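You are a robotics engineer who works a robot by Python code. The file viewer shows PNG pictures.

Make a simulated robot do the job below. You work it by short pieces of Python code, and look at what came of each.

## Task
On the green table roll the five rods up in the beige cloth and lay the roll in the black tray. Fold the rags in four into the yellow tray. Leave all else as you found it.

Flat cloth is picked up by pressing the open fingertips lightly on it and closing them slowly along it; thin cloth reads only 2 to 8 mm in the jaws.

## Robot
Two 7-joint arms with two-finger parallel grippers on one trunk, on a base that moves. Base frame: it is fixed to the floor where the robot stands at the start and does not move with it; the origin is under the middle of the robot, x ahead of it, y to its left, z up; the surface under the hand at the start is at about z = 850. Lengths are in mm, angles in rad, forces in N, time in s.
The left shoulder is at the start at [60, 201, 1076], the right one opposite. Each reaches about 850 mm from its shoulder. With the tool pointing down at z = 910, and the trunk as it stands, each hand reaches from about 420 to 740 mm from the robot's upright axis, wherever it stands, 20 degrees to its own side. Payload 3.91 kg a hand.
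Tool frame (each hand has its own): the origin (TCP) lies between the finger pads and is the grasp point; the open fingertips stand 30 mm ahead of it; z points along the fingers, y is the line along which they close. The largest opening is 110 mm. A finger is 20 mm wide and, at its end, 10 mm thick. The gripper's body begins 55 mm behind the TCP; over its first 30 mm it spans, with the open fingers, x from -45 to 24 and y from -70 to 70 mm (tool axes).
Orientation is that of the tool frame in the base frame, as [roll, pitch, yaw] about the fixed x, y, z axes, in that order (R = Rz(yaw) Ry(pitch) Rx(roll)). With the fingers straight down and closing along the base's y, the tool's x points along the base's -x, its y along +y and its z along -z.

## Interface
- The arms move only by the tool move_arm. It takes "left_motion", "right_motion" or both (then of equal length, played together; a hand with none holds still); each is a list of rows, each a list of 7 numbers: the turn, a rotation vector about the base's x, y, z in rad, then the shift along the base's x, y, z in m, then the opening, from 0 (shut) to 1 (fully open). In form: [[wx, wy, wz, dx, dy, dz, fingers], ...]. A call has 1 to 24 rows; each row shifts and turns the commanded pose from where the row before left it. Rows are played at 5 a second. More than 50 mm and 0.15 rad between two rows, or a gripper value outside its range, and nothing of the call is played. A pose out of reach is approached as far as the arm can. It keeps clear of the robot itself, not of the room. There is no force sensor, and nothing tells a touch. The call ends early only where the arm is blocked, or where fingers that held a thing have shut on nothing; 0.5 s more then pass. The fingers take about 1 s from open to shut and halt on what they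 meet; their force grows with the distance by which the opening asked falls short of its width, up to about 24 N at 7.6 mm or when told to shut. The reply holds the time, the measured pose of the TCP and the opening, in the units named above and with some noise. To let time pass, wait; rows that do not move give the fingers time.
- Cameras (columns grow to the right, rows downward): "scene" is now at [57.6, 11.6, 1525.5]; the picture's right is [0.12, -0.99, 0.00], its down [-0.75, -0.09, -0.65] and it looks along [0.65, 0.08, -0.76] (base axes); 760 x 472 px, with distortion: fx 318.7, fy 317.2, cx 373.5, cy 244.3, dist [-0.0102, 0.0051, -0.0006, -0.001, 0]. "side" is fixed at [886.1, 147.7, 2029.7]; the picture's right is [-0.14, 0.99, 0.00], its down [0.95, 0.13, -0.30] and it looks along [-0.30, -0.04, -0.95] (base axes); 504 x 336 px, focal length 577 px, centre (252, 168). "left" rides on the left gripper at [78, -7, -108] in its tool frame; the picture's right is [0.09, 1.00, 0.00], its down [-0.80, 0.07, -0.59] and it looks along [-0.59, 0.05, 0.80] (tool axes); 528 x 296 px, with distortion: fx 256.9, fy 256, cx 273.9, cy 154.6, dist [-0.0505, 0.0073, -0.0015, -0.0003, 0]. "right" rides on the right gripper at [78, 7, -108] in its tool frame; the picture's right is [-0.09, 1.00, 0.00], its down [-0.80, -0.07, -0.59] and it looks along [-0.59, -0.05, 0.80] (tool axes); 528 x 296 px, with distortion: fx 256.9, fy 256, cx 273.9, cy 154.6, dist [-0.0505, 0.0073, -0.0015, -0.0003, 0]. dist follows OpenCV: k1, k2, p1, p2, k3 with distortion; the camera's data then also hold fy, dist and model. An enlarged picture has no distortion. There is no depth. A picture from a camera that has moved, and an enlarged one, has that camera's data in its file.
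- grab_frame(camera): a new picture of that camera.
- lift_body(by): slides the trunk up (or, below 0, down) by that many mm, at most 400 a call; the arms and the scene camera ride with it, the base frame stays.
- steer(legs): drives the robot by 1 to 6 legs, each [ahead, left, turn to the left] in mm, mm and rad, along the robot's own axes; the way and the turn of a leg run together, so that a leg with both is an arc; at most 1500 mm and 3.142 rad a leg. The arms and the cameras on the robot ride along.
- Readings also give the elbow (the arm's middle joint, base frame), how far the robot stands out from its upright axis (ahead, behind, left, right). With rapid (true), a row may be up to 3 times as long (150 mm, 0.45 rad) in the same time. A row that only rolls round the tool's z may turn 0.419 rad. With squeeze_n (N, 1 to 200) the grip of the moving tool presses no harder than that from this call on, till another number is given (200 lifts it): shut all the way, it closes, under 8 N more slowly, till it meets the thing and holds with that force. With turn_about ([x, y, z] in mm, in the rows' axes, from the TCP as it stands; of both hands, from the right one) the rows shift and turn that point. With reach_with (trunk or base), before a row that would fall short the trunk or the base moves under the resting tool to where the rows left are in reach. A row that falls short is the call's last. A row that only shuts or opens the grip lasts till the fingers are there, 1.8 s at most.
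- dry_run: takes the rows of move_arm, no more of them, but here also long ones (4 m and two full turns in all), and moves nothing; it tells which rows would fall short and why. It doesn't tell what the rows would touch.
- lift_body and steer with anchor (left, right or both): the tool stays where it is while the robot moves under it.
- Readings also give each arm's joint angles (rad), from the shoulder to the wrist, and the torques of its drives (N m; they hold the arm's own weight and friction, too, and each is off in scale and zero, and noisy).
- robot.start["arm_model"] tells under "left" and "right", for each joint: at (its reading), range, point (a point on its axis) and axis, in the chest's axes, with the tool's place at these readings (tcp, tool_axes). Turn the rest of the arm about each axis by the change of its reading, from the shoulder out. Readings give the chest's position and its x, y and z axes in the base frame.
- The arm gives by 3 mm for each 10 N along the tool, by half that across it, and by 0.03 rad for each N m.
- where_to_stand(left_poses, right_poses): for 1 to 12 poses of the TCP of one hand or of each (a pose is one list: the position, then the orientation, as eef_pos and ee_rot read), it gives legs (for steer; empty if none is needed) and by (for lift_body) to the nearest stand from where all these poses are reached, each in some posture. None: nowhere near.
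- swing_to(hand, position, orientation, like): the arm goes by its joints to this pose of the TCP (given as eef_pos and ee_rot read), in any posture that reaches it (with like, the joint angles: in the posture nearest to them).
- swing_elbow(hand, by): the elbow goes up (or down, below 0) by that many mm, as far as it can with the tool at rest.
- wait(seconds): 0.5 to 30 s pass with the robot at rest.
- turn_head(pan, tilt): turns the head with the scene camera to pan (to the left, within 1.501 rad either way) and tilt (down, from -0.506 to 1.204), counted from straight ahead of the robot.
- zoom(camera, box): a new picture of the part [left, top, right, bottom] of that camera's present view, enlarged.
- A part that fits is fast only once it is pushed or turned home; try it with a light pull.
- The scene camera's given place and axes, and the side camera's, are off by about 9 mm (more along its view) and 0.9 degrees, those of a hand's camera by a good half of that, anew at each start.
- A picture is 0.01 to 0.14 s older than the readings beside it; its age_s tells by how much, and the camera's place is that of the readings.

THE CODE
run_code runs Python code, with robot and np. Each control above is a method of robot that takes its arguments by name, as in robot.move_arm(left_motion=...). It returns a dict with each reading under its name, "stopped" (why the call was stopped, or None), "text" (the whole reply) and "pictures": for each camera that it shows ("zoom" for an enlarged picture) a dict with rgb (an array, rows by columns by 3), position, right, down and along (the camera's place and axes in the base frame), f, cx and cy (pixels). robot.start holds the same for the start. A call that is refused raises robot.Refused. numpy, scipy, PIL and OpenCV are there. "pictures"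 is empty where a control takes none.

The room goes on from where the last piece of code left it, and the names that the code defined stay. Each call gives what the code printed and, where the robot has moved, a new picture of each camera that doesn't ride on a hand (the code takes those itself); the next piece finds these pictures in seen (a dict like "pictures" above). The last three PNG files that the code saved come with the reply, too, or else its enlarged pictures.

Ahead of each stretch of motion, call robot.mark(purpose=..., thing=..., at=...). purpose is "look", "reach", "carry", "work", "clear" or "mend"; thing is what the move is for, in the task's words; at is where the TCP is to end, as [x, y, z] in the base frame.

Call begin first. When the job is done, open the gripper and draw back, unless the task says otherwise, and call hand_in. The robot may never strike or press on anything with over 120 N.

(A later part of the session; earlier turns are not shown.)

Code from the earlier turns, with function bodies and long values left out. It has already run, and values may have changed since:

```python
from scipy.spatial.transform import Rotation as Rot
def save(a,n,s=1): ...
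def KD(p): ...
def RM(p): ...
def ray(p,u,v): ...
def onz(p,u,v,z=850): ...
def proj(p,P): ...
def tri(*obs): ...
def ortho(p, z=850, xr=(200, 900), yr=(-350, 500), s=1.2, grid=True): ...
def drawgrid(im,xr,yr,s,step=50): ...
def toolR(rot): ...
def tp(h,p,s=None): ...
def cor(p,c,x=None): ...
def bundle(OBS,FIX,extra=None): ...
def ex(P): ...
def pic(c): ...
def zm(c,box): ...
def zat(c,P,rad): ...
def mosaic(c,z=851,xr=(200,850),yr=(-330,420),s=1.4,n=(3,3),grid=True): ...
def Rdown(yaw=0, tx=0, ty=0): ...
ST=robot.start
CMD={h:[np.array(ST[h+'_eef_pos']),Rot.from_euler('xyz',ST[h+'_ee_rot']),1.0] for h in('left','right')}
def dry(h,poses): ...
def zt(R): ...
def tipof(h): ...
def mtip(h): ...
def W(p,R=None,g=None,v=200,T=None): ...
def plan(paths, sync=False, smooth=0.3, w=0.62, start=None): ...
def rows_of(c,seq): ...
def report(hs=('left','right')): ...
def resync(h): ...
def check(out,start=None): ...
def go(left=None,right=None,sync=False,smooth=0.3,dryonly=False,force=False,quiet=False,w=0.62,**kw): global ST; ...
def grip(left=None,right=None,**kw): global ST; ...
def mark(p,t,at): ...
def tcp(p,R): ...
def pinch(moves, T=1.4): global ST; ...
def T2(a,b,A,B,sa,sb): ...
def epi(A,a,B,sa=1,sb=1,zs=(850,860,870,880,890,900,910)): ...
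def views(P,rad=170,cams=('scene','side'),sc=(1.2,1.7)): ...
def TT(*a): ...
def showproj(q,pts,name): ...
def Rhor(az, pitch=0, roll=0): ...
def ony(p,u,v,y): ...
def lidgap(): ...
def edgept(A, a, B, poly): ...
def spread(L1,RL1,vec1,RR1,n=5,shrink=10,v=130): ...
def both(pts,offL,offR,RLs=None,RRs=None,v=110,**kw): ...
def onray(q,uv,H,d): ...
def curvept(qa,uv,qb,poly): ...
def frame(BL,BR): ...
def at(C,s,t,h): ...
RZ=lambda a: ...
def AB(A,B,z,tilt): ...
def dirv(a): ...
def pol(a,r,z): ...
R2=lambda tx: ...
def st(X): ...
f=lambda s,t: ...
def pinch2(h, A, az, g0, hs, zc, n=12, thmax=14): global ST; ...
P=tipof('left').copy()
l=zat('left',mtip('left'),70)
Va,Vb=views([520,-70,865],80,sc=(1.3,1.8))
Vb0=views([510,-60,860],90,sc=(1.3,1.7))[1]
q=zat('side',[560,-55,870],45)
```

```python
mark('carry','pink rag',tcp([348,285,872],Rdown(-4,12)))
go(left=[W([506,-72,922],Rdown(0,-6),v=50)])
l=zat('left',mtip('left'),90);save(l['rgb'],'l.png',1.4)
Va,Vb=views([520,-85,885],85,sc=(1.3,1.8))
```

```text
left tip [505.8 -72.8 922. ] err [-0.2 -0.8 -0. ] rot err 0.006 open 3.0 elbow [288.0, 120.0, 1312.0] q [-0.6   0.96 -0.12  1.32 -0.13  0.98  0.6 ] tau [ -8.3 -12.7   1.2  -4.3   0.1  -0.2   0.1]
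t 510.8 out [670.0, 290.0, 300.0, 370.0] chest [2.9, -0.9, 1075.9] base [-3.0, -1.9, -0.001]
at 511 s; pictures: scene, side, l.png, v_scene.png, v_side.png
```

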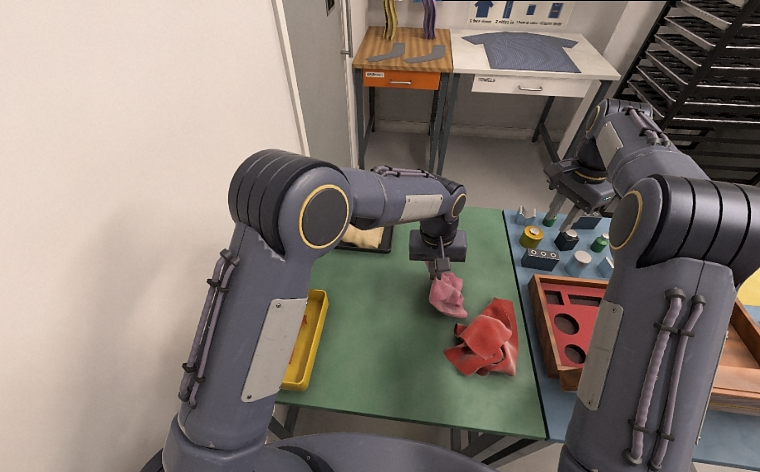

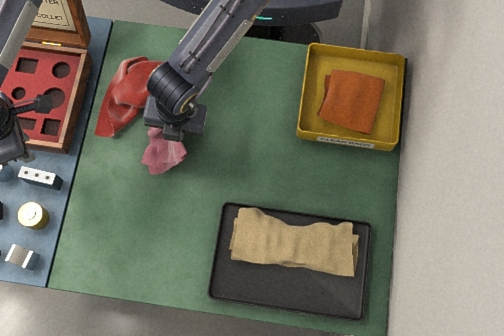

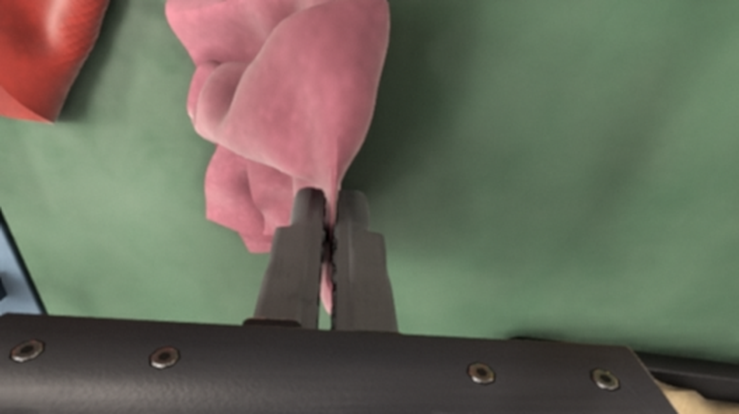

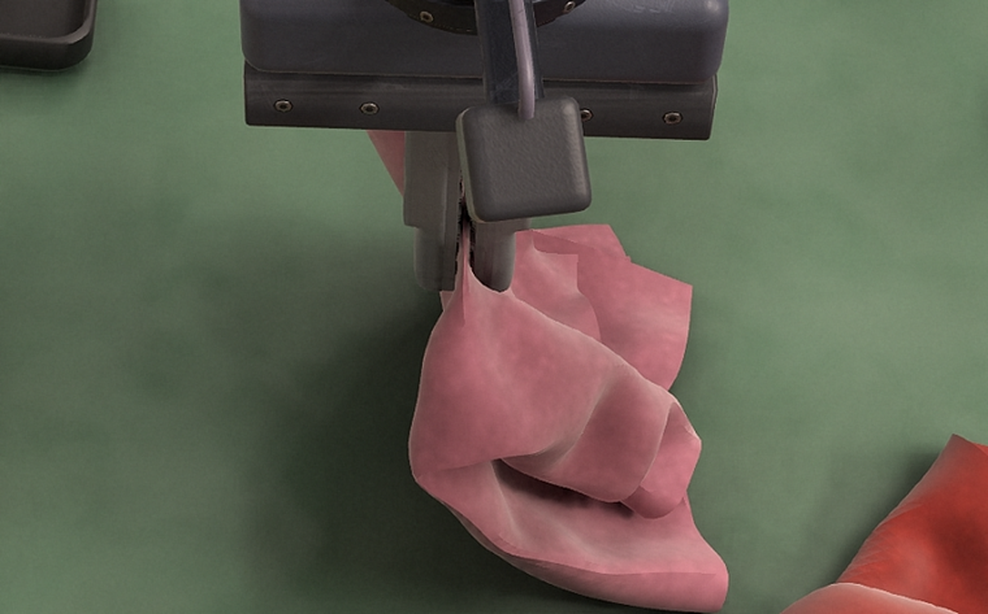

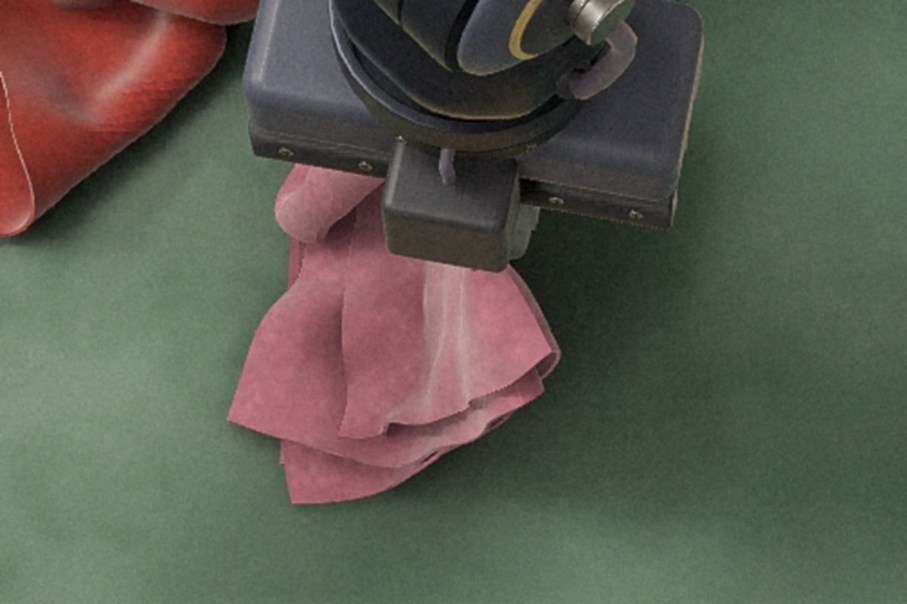

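```python
go(left=[W([503,-80,965],Rdown(0,-6),v=70),W([480,-30,1020],Rdown(-2,-4),v=100),W([400,140,1030],Rdown(-4,0),v=130),W([352,236,1020],Rdown(-5,2),v=90)])
robot.wait(seconds=0.6)
l=pic('left');l['s']=2;lp=l;save(l['rgb'],'l.png',2)
Va,Vb=views([350,240,930],130,sc=(1.3,1.8))
```

```text
left tip [ 352.3  235.  1019.6] err [ 0.3 -1.  -0.4] rot err 0.004 open 3.0 elbow [83.0, 308.0, 1396.0] q [-0.41  0.08 -0.3   2.04 -0.4   1.11  0.22] tau [-3.7 -3.2  1.8 -4.3 -0.1 -0.   0. ]
t 516.4 out [670.0, 290.0, 370.0, 370.0] chest [2.1, 0.0, 1075.9] base [-3.0, -1.9, -0.001]
at 517 s; pictures: scene, side, l.png, v_scene.png, v_side.png
```

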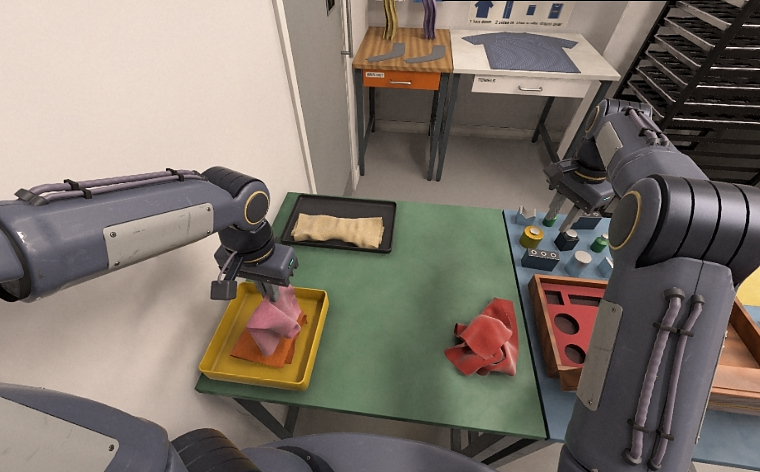

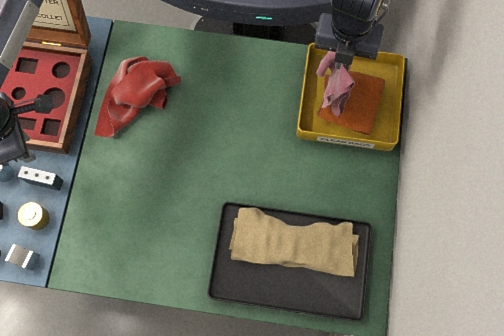

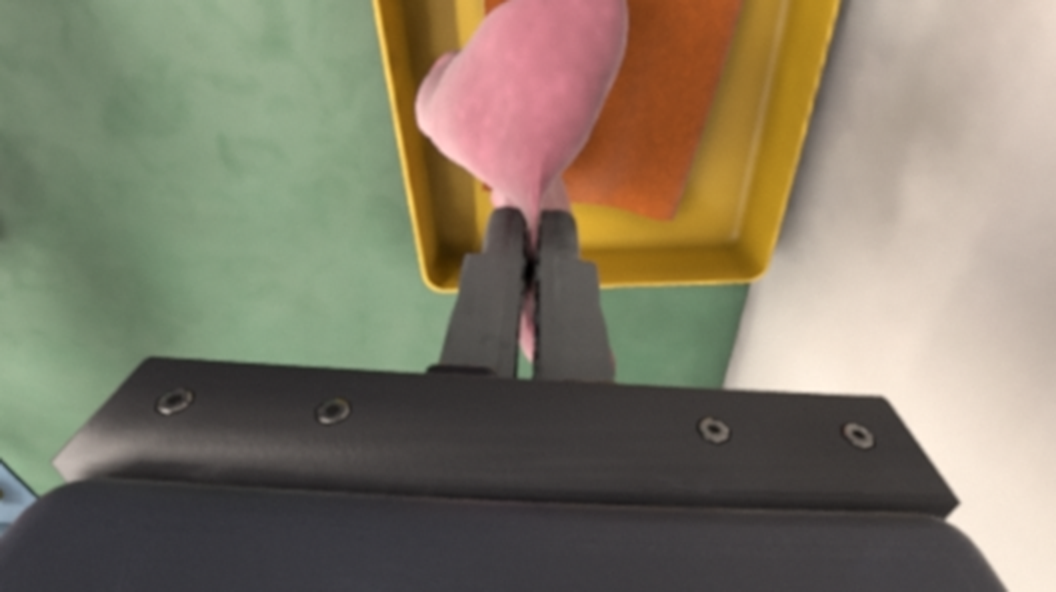

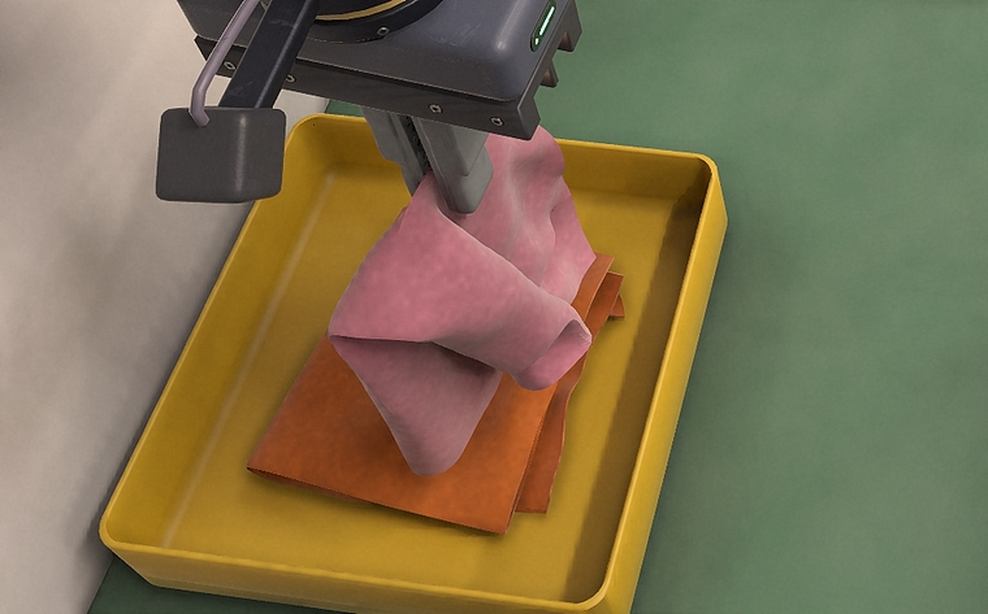

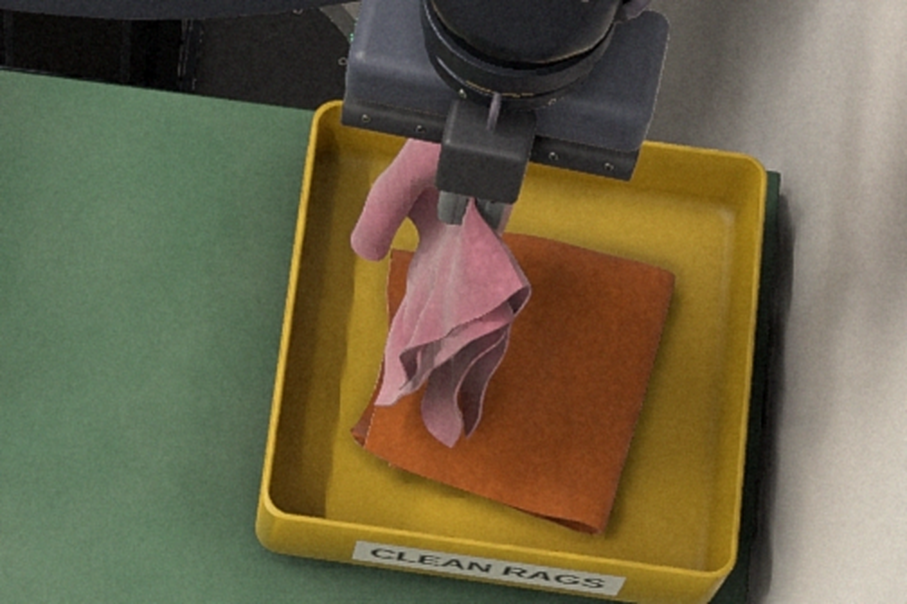

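```python
for uv in [(450,447),(470,436),(377,403)]:
    print(onray(Vb,uv,mtip('left'),118).round(0))
print(onray(Va,(432,473),mtip('left'),115).round(0),onray(Va,(535,388),mtip('left'),85).round(0))
path=[W([350,212,990],Rdown(-5,0),v=70),W([350,214,966],Rdown(-5,0),v=50),W([350,238,938],Rdown(-5,4),v=55),W([350,270,903],Rdown(-5,10),v=55)]
go(left=path)
l=pic('left');l['s']=2;lp=l;save(l['rgb'],'l.png',2)
Va,Vb=views([350,260,880],120,sc=(1.3,1.8))
```

```text
[414. 247. 920.]
[406. 256. 917.]
[395. 214. 912.]
[277. 240. 932.] [307. 203. 955.]
left tip [351.1 268.7 902.9] err [ 1.1 -1.3 -0.1] rot err 0.004 open 3.0 elbow [170.0, 273.0, 1388.0] q [-0.35  0.35 -0.42  2.2  -0.63  0.68  0.37] tau [-4.2 -5.8  0.8 -2.8 -0.3  0.   0. ]
t 520.3 out [670.0, 290.0, 330.0, 370.0] chest [2.3, -0.1, 1075.9] base [-3.0, -1.9, -0.001]
at 520 s; pictures: scene, side, l.png, v_scene.png, v_side.png
```

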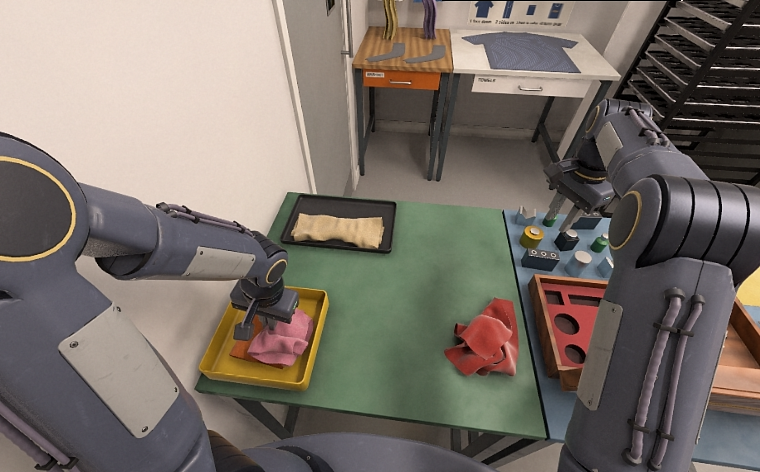

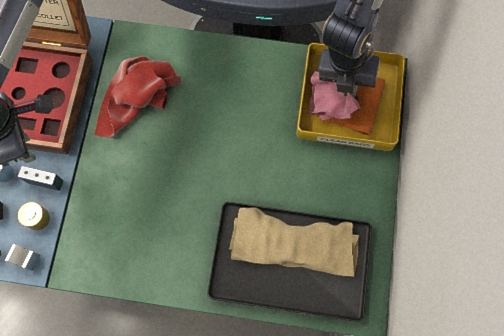

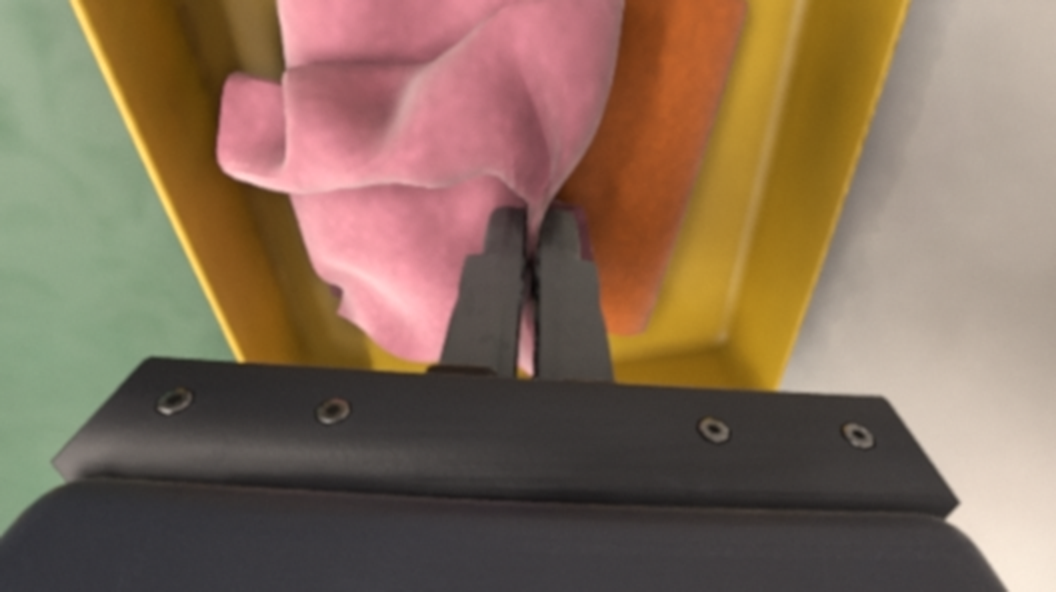

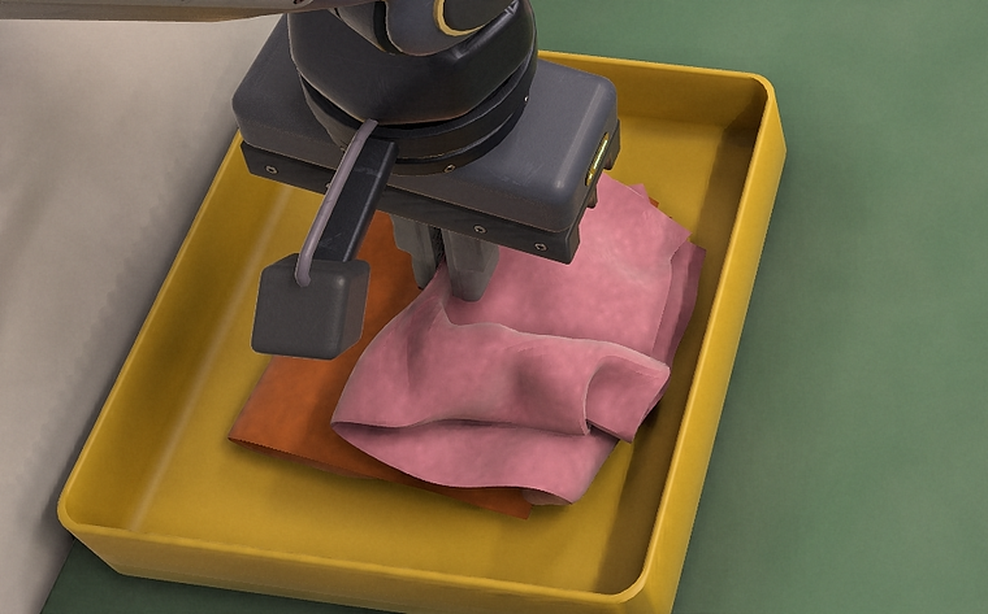

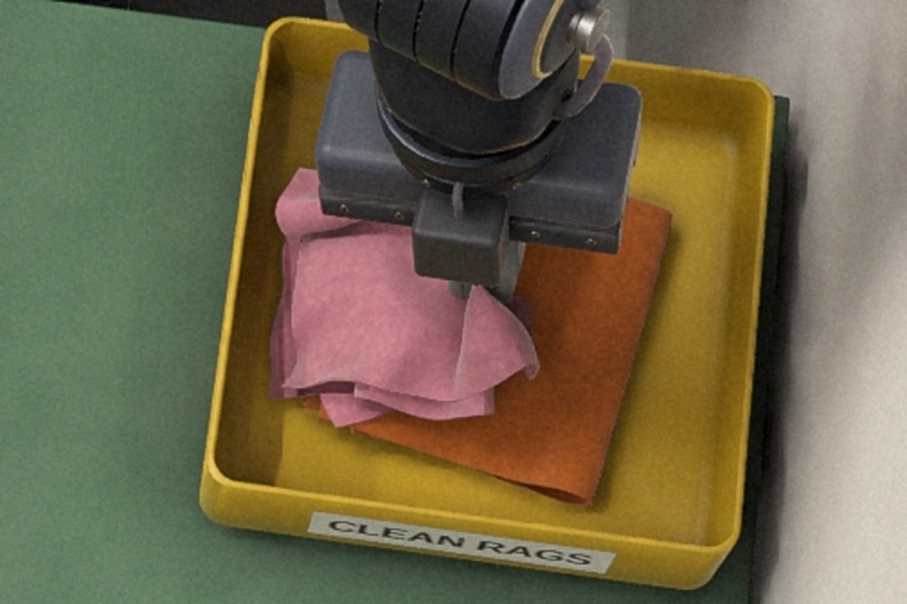

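```python
go(left=[W([350,300,884],Rdown(-5,13),v=50),W([350,308,872],Rdown(-5,13),v=35),W([350,318,874],Rdown(-5,14),30,T=1.1)])
l=pic('left');save(l['rgb'],'l0.png',1.6)
mark('clear','pink rag',tcp([362,262,945],Rdown(20,10)))
go(left=[W([350,320,895],Rdown(-5,15),30,v=60),W([362,262,950],Rdown(25,8),40,v=120)])
l=pic('left');l['s']=2;lp=l;save(l['rgb'],'l.png',2)
Va,Vb=views([350,270,880],120,sc=(1.3,1.8))
```

```text
left tip [350.4 317.1 873.9] err [ 0.4 -0.9 -0.1] rot err 0.006 open 29.9 elbow [198.0, 270.0, 1377.0] q [-0.27  0.44 -0.51  2.2  -0.75  0.56  0.37] tau [-4.4 -6.2  0.5 -2.5 -0.   0.2 -0. ]
t 523.1 out [670.0, 290.0, 350.0, 370.0] chest [2.3, 0.0, 1075.9] base [-3.0, -1.9, -0.001]
left tip [362.4 260.9 949.7] err [ 0.4 -1.1 -0.3] rot err 0.004 open 39.8 elbow [137.0, 278.0, 1396.0] q [-0.46  0.26 -0.48  2.12 -0.5   0.85  0.78] tau [-3.5 -4.3  1.3 -3.8 -0.   0.  -0. ]
t 525.1 out [670.0, 290.0, 340.0, 370.0] chest [2.1, -0.1, 1075.9] base [-3.0, -1.9, -0.001]
at 525 s; pictures: scene, side, l.png, v_scene.png, v_side.png
```

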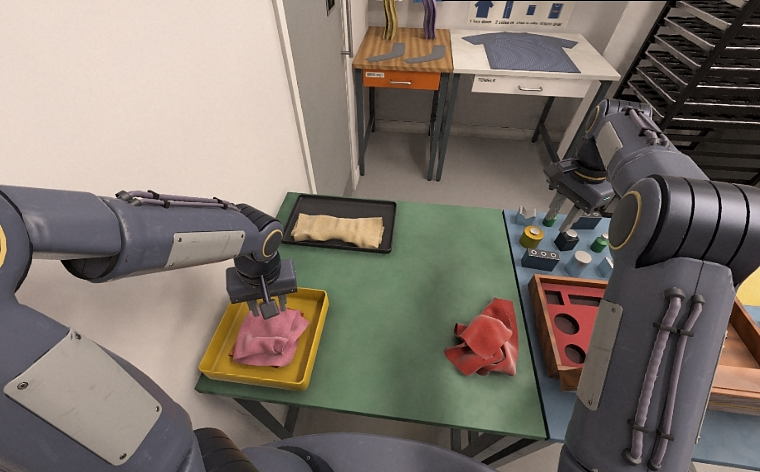

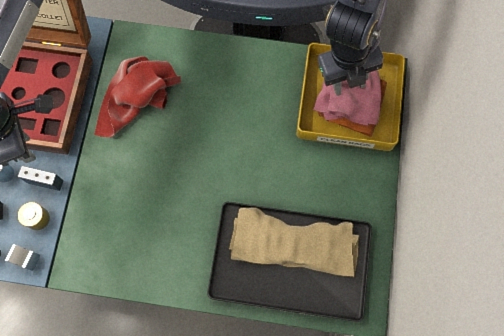

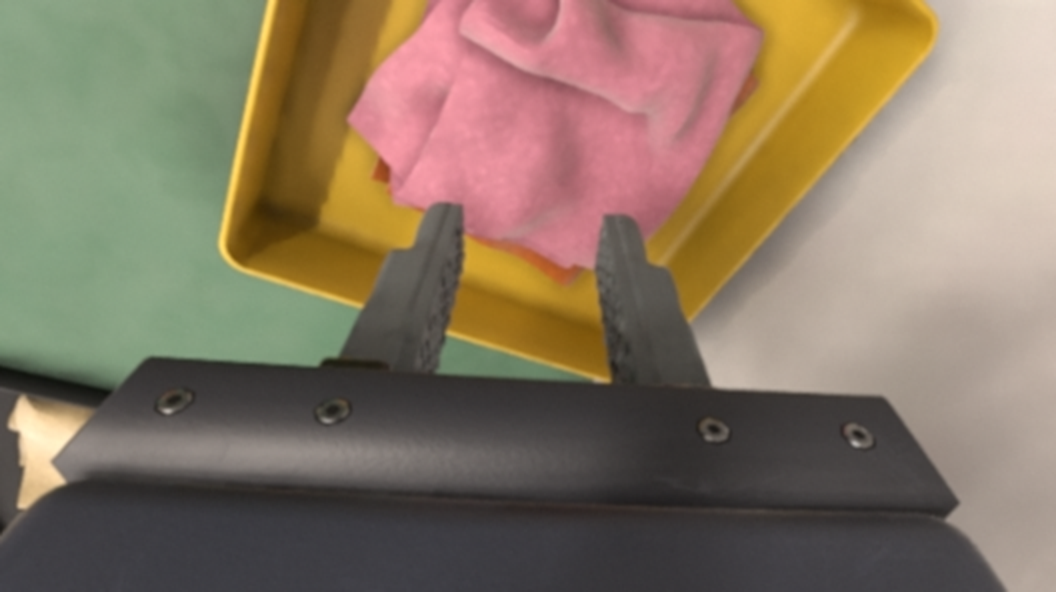

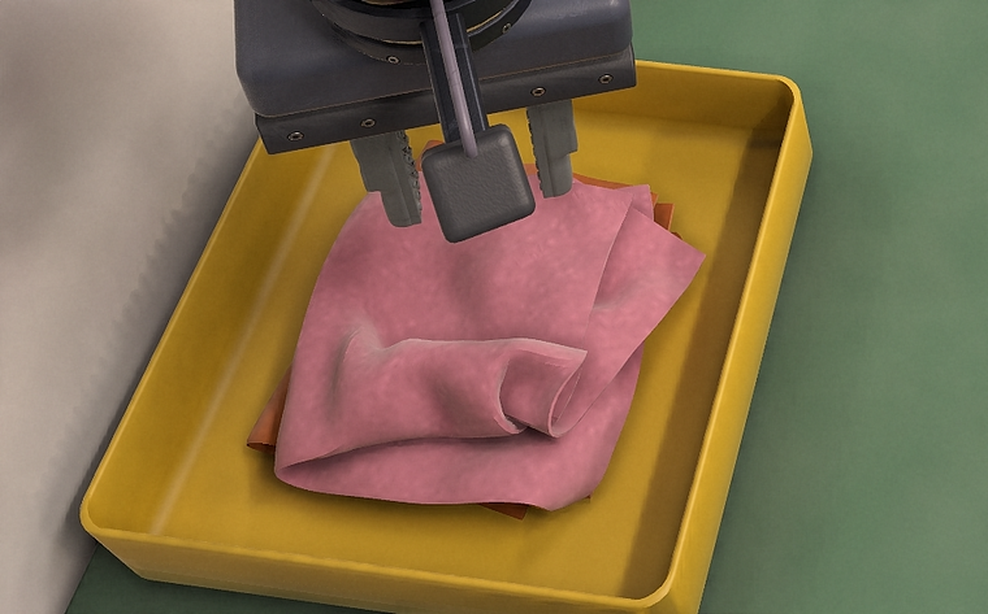

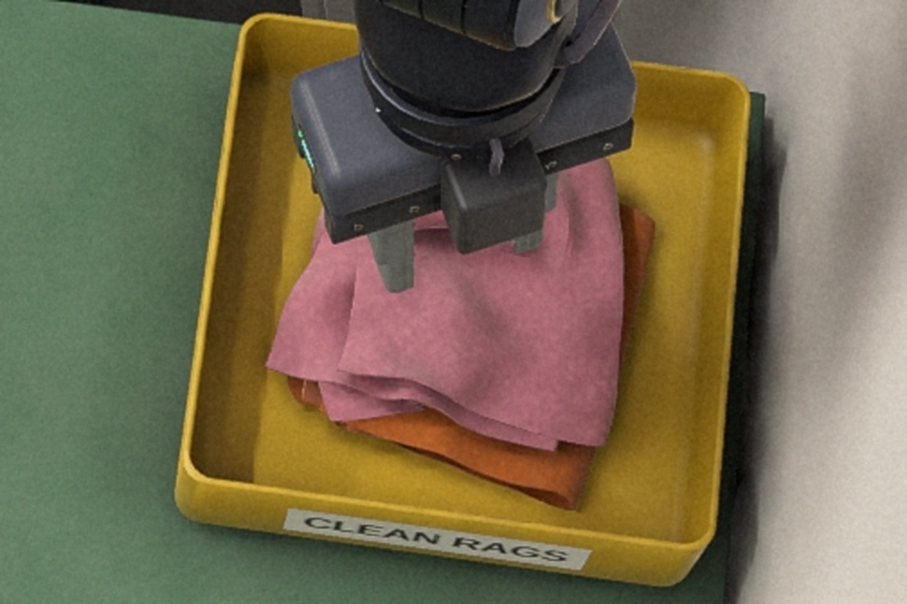

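```python
report()
Va,Vb=views([345,270,865],130,sc=(1.3,1.8))
Vl=pic('left');Vl['s']=2;save(Vl['rgb'],'v_left.png',2)
print(Vl['position'])
```

```text
left tip [362.4 260.9 949.7] err [ 0.4 -1.1 -0.3] rot err 0.004 open 39.8 elbow [137.0, 278.0, 1396.0] q [-0.46  0.26 -0.48  2.12 -0.5   0.85  0.78] tau [-3.5 -4.3  1.3 -3.8 -0.   0.  -0. ]
right tip [ 609.2 -322.  1020.6] err [-0.8 -2.   0.6] rot err 0.003 open 29.9 elbow [307.0, -246.0, 1302.0] q [-0.14  0.83 -0.56  0.88  0.06  1.42  0.8 ] tau [ -7.7 -15.5   0.5  -6.4   0.   -0.1   0. ]
t 525.1 out [670.0, 290.0, 340.0, 370.0] chest [2.1, -0.1, 1075.9] base [-3.0, -1.9, -0.001]
[ 295.031  210.371 1080.641]
at 525 s; pictures: v_scene.png, v_side.png, v_left.png
```

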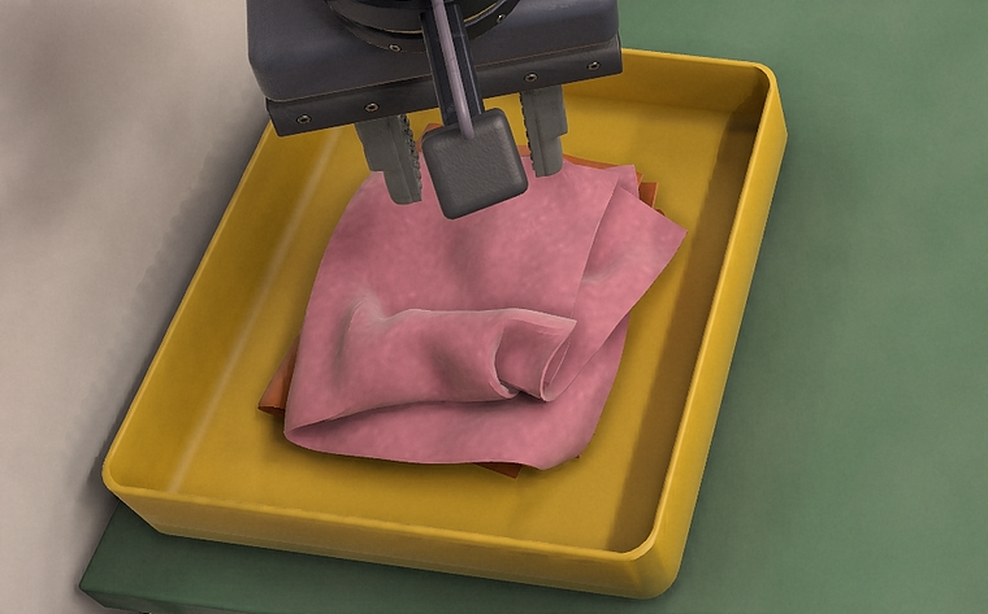

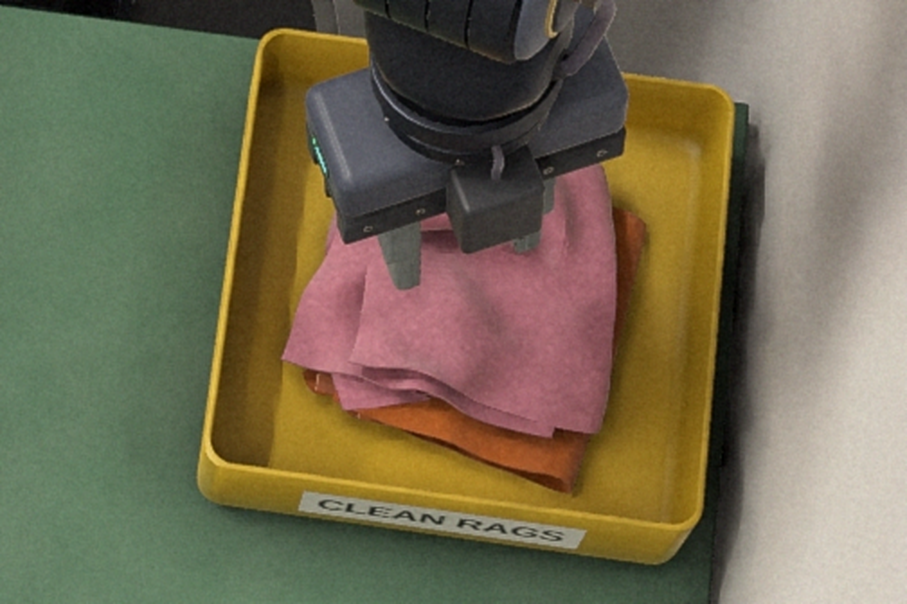

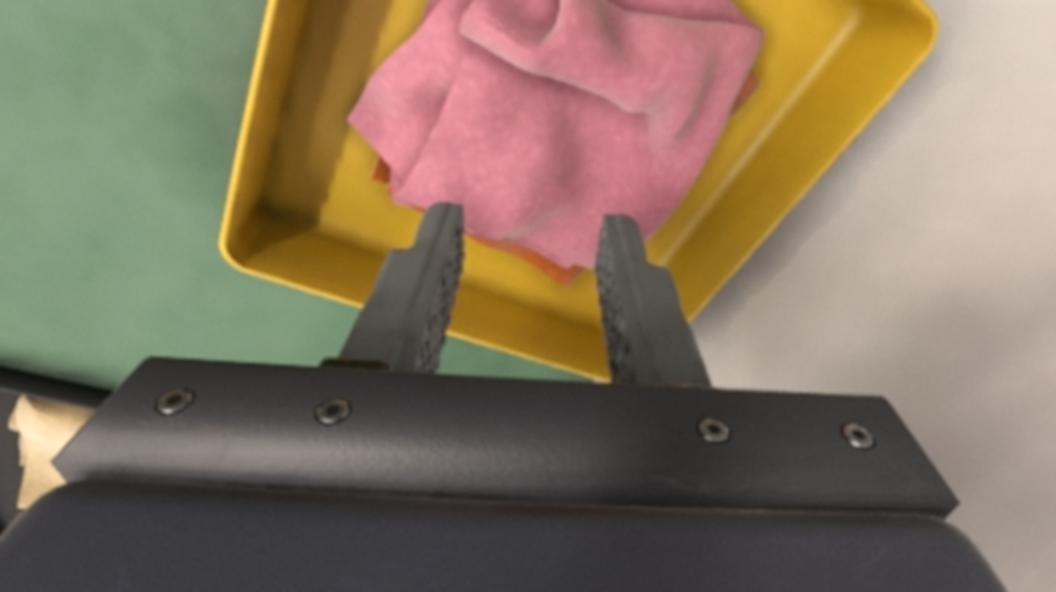

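```python
Za=zat('scene',[305,260,870],50);Za['s']=1.6;save(Za['rgb'],'v_scene.png',1.6)
Zl=zm('left',[200,0,400,110]);Zl['s']=1.8;save(Zl['rgb'],'v_left.png',1.8)
print(Za['rgb'].shape,Zl['rgb'].shape)
for uv in [(286,433),(400,404),(510,396),(548,400),(540,470),(400,460),(580,456)]:
    print(uv,onz(Va,uv[0]/1.3,uv[1]/1.3,866).round(1))
```

```text
(473, 760, 3) (296, 528, 3)
(286, 433) [283.4 333.1 866. ]
(400, 404) [300.2 293.  866. ]
(510, 396) [308.9 250.8 866. ]
(548, 400) [309.3 235.3 866. ]
(540, 470) [282.2 229.6 866. ]
(400, 460) [279.  284.8 866. ]
(580, 456) [289.4 215.9 866. ]
at 525 s; pictures: v_scene.png, v_left.png
```

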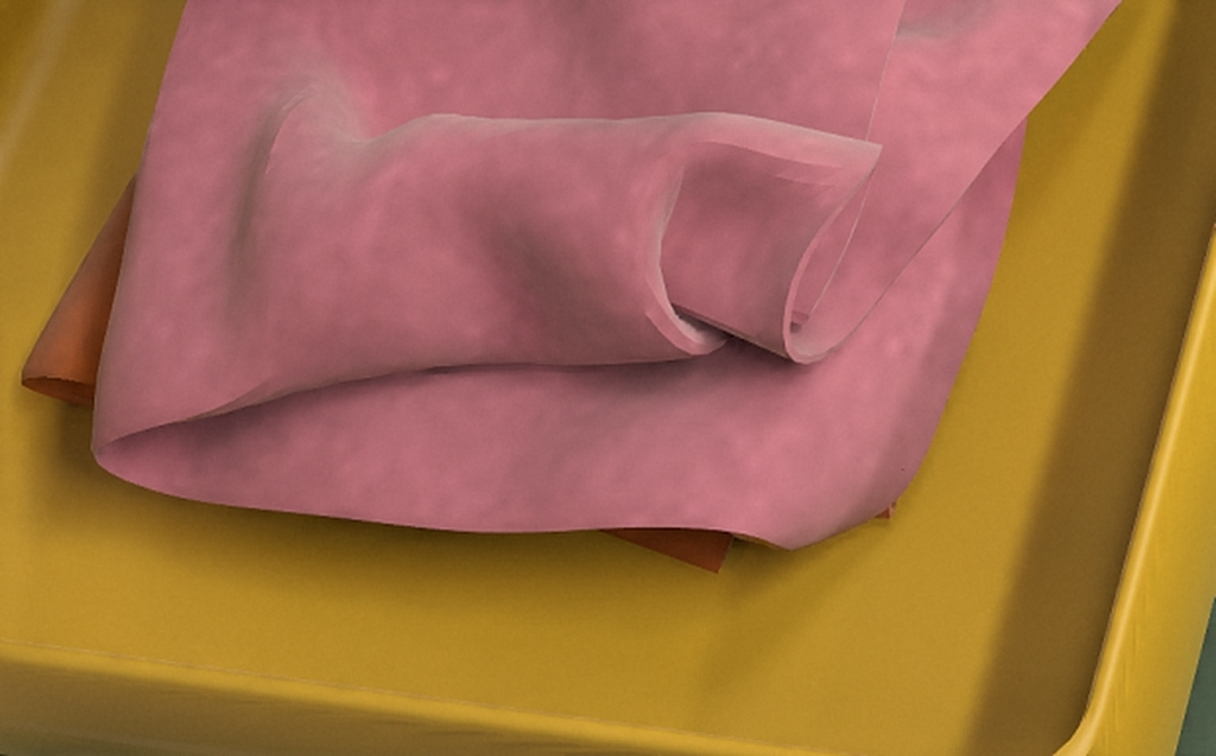

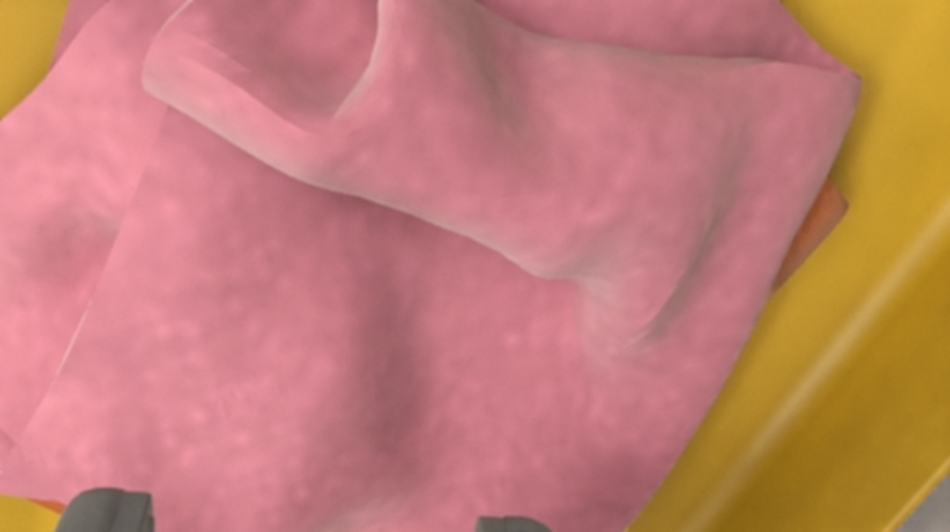

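```python
print('corner');K1=TT((Za,(879,148)),(Zl,(146,88)))
print('turn');K2=TT((Za,(690,150)),(Zl,(330,125)))
print('spine near');K3=TT((Za,(95,455)),(Zl,(858,78)))
print('end of ridge');K4=TT((Za,(300,92)),(Zl,(640,348)))
print('kink');K5=TT((Za,(430,116)),(Zl,(540,275)))
print('layer3 corner');K6=TT((Va,(687,232)),(Vl,(348,120)));TT((Va,(687,232)),(Vb,(283,358)))
print('layer4 corner');K7=TT((Va,(622,172)),(Vb,(350,362)));TT((Vl,(398,192)),(Vb,(350,362)))
for uv in [(655,250),(668,195)]:
    curvept(Za,uv,Zl,[(330,125),(360,85),(378,45),(380,0)])
for uv in [(200,415),(300,388),(400,372),(500,365)]:
    curvept(Za,uv,Zl,[(858,78),(760,60),(650,52),(540,35),(480,0)])
for uv in [(800,360),(700,352),(1000,170),(870,140)]:
    print(uv,onz(Za,uv[0]/1.6,uv[1]/1.6,868).round(1))
```

```text
corner
[331.4 224.6 893.7] [0.7 0.7]
turn
[321.6 246.6 907.2] [0.3 0.3]
spine near
[279.9 328.2 872.9] [1.3 1.3]
end of ridge
[329.4 313.1 891.2] [0. 0.]
kink
[326.8 290.  894.6] [1. 1.]
layer3 corner
[387.2 199.1 867.5] [0.6 0.6]
[385.1 198.4 870.5] [0.2 0.2]
layer4 corner
[394.7 225.  898.1] [0.9 0.9]
[393.9 225.6 896.9] [0.3 0.3]
(655, 250) [305.6 244.8 910.6] 1.5 [380.   0.]
(668, 195) [313.7 246.9 909.4] 0.0 [366.  71.]
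(200, 415) [283.8 311.4 884.7] 0.1 [804.  68.]
(300, 388) [288.9 298.4 885.7] 0.1 [722.  57.]
(400, 372) [294.8 287.5 880.4] 0.0 [631.  49.]
(500, 365) [300.1 276.5 873.5] 0.2 [544.  36.]
(800, 360) [308.4 235.4 868. ]
(700, 352) [307.7 250.3 868. ]
(1000, 170) [340.5 214.7 868. ]
(870, 140) [342.6 235.6 868. ]
at 525 s; pictures: none, as the robot has not moved
```

```python
Zb=zat('side',[385,255,875],65);Zb['s']=2.2;save(Zb['rgb'],'v_side.png',2.2)
Zc=zat('scene',[385,225,875],45);Zc['s']=1.4;save(Zc['rgb'],'v_scene.png',1.4)
Zd=zm('left',[160,30,340,150]);Zd['s']=2;save(Zd['rgb'],'v_left.png',2)
```

```text
at 525 s; pictures: v_side.png, v_scene.png, v_left.png
```

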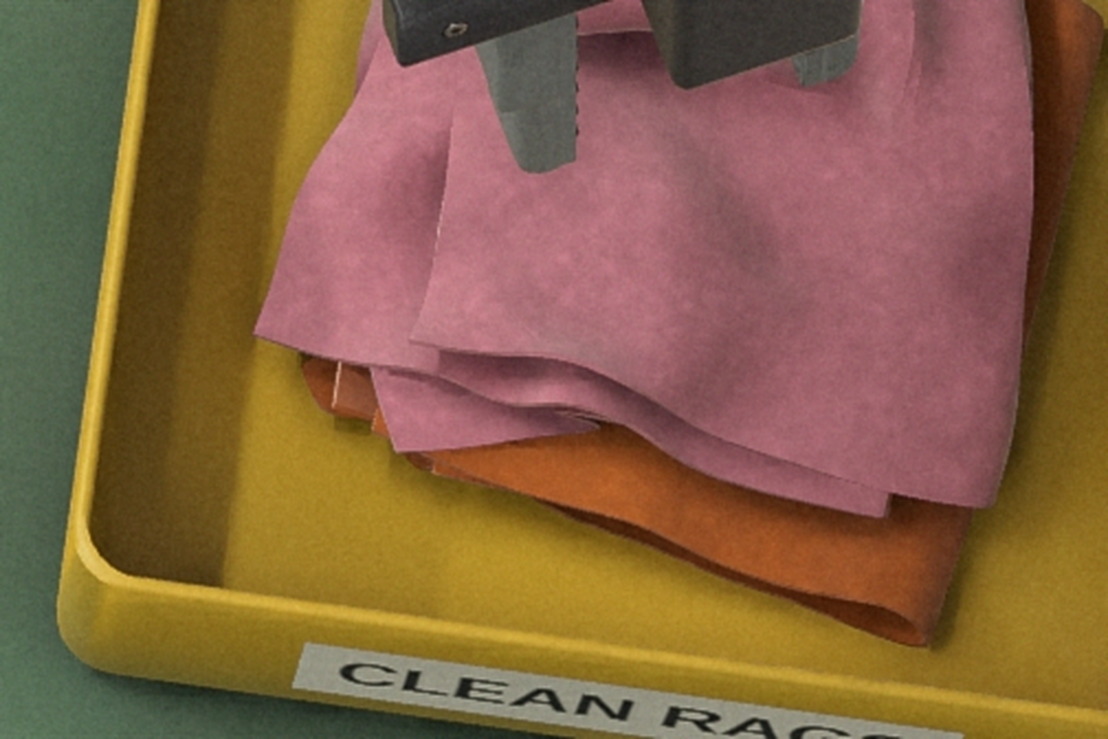

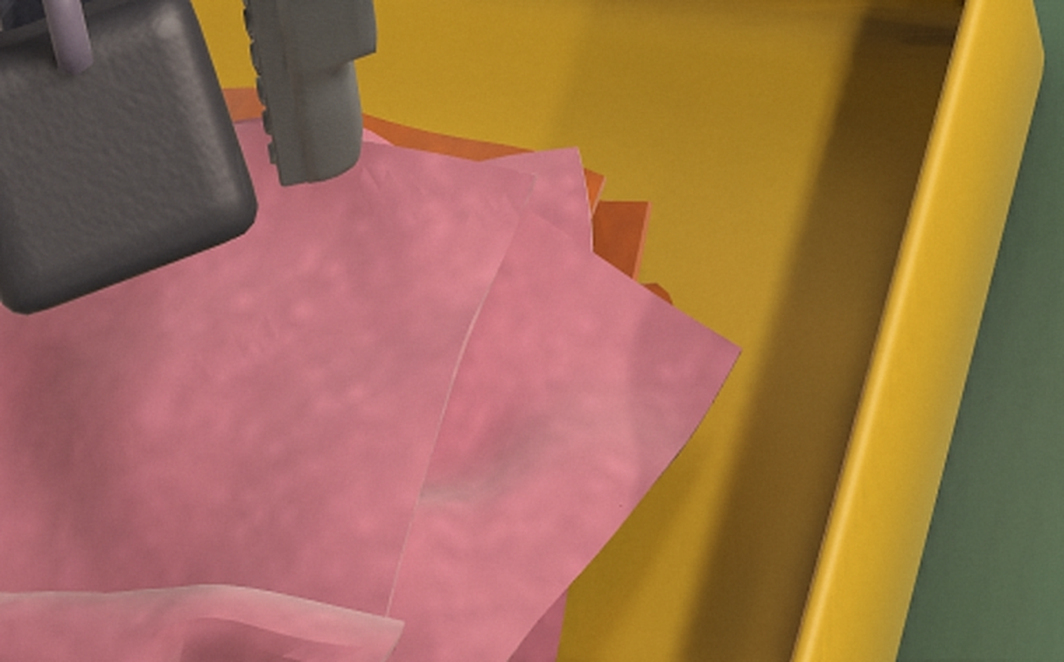

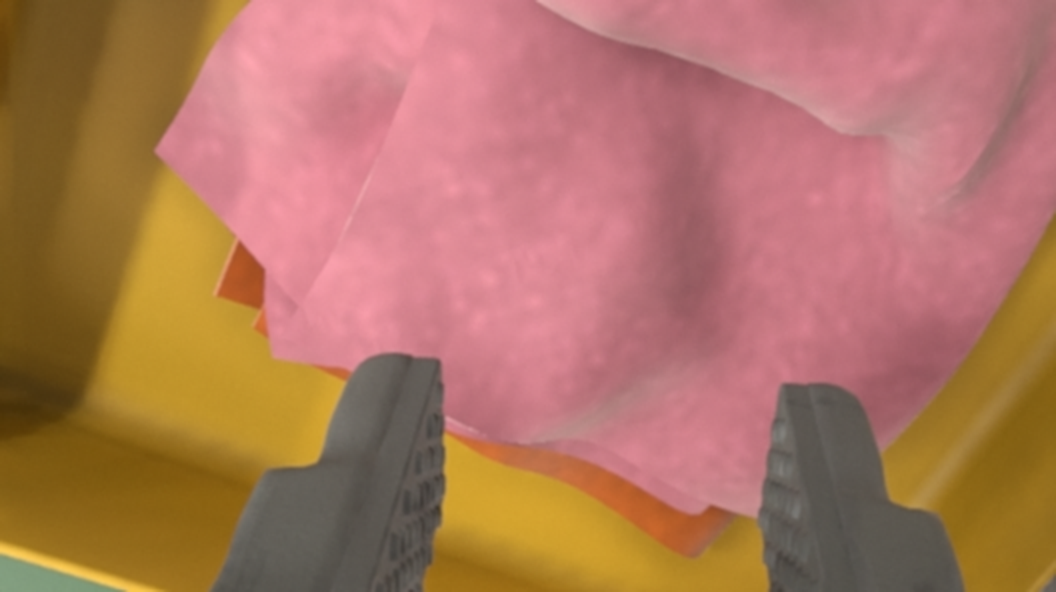

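```python
print('layer4 corner');K7=TT((Zc,(535,175)),(Zb,(412,341)))
Rk=Rdown(108)
path=[W([322,229,932],Rk,40,v=120)]
go(left=path,dryonly=True)
sv=[c for c in CMD['left']]
o=plan({'left':path+[W([322,229,885],Rk,40),W([280,200,885],Rdown(100,0,-15),0)]});print(check(o))
```

```text
layer4 corner
[394.4 225.5 897.2] [0.3 0.3]
14 rows; every row is in reach
every row is in reach
at 525 s; pictures: scene, side
```

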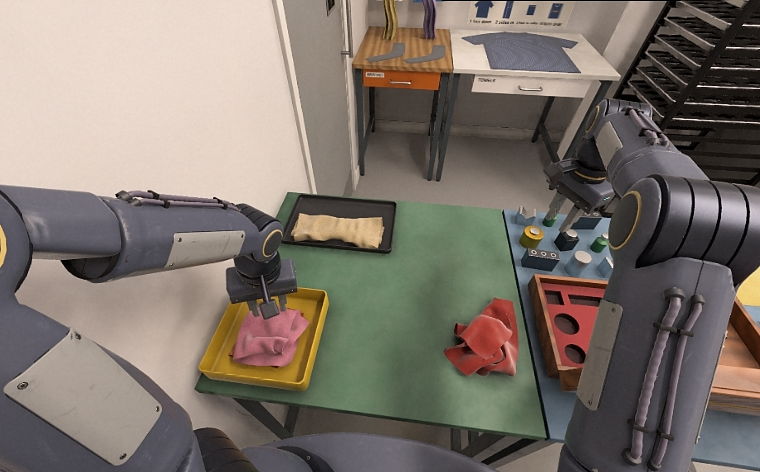

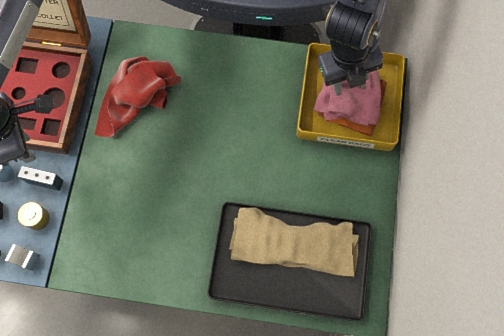

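```python
mark('mend','pink rag',tcp(np.array([322,229,930.]),Rk))
go(left=[W([322,229,930],Rk,40,v=120)])
Va,Vb=views([330,250,880],90,sc=(1.3,1.8))
Vl=zm('left',[130,20,400,190]);Vl['s']=2;save(Vl['rgb'],'v_left.png',2)
print(proj(Vl,[K1,K2,K3,K7])*2)
```

```text
left tip [323.  227.8 929.6] err [ 1.  -1.2 -0.4] rot err 0.006 open 39.8 elbow [121.0, 270.0, 1401.0] q [-0.65  0.23 -0.7   2.26 -0.32  0.71  2.11] tau [-3.9 -3.4  0.8 -3.2 -0.1  0.   0.1]
t 528.2 out [670.0, 290.0, 330.0, 370.0] chest [2.2, -0.1, 1075.9] base [-3.0, -1.9, -0.001]
[[505.792 227.193]
 [508.363 363.176]
 [546.193 571.143]
 [185.638 109.681]]
at 528 s; pictures: scene, side, v_scene.png, v_side.png, v_left.png
```

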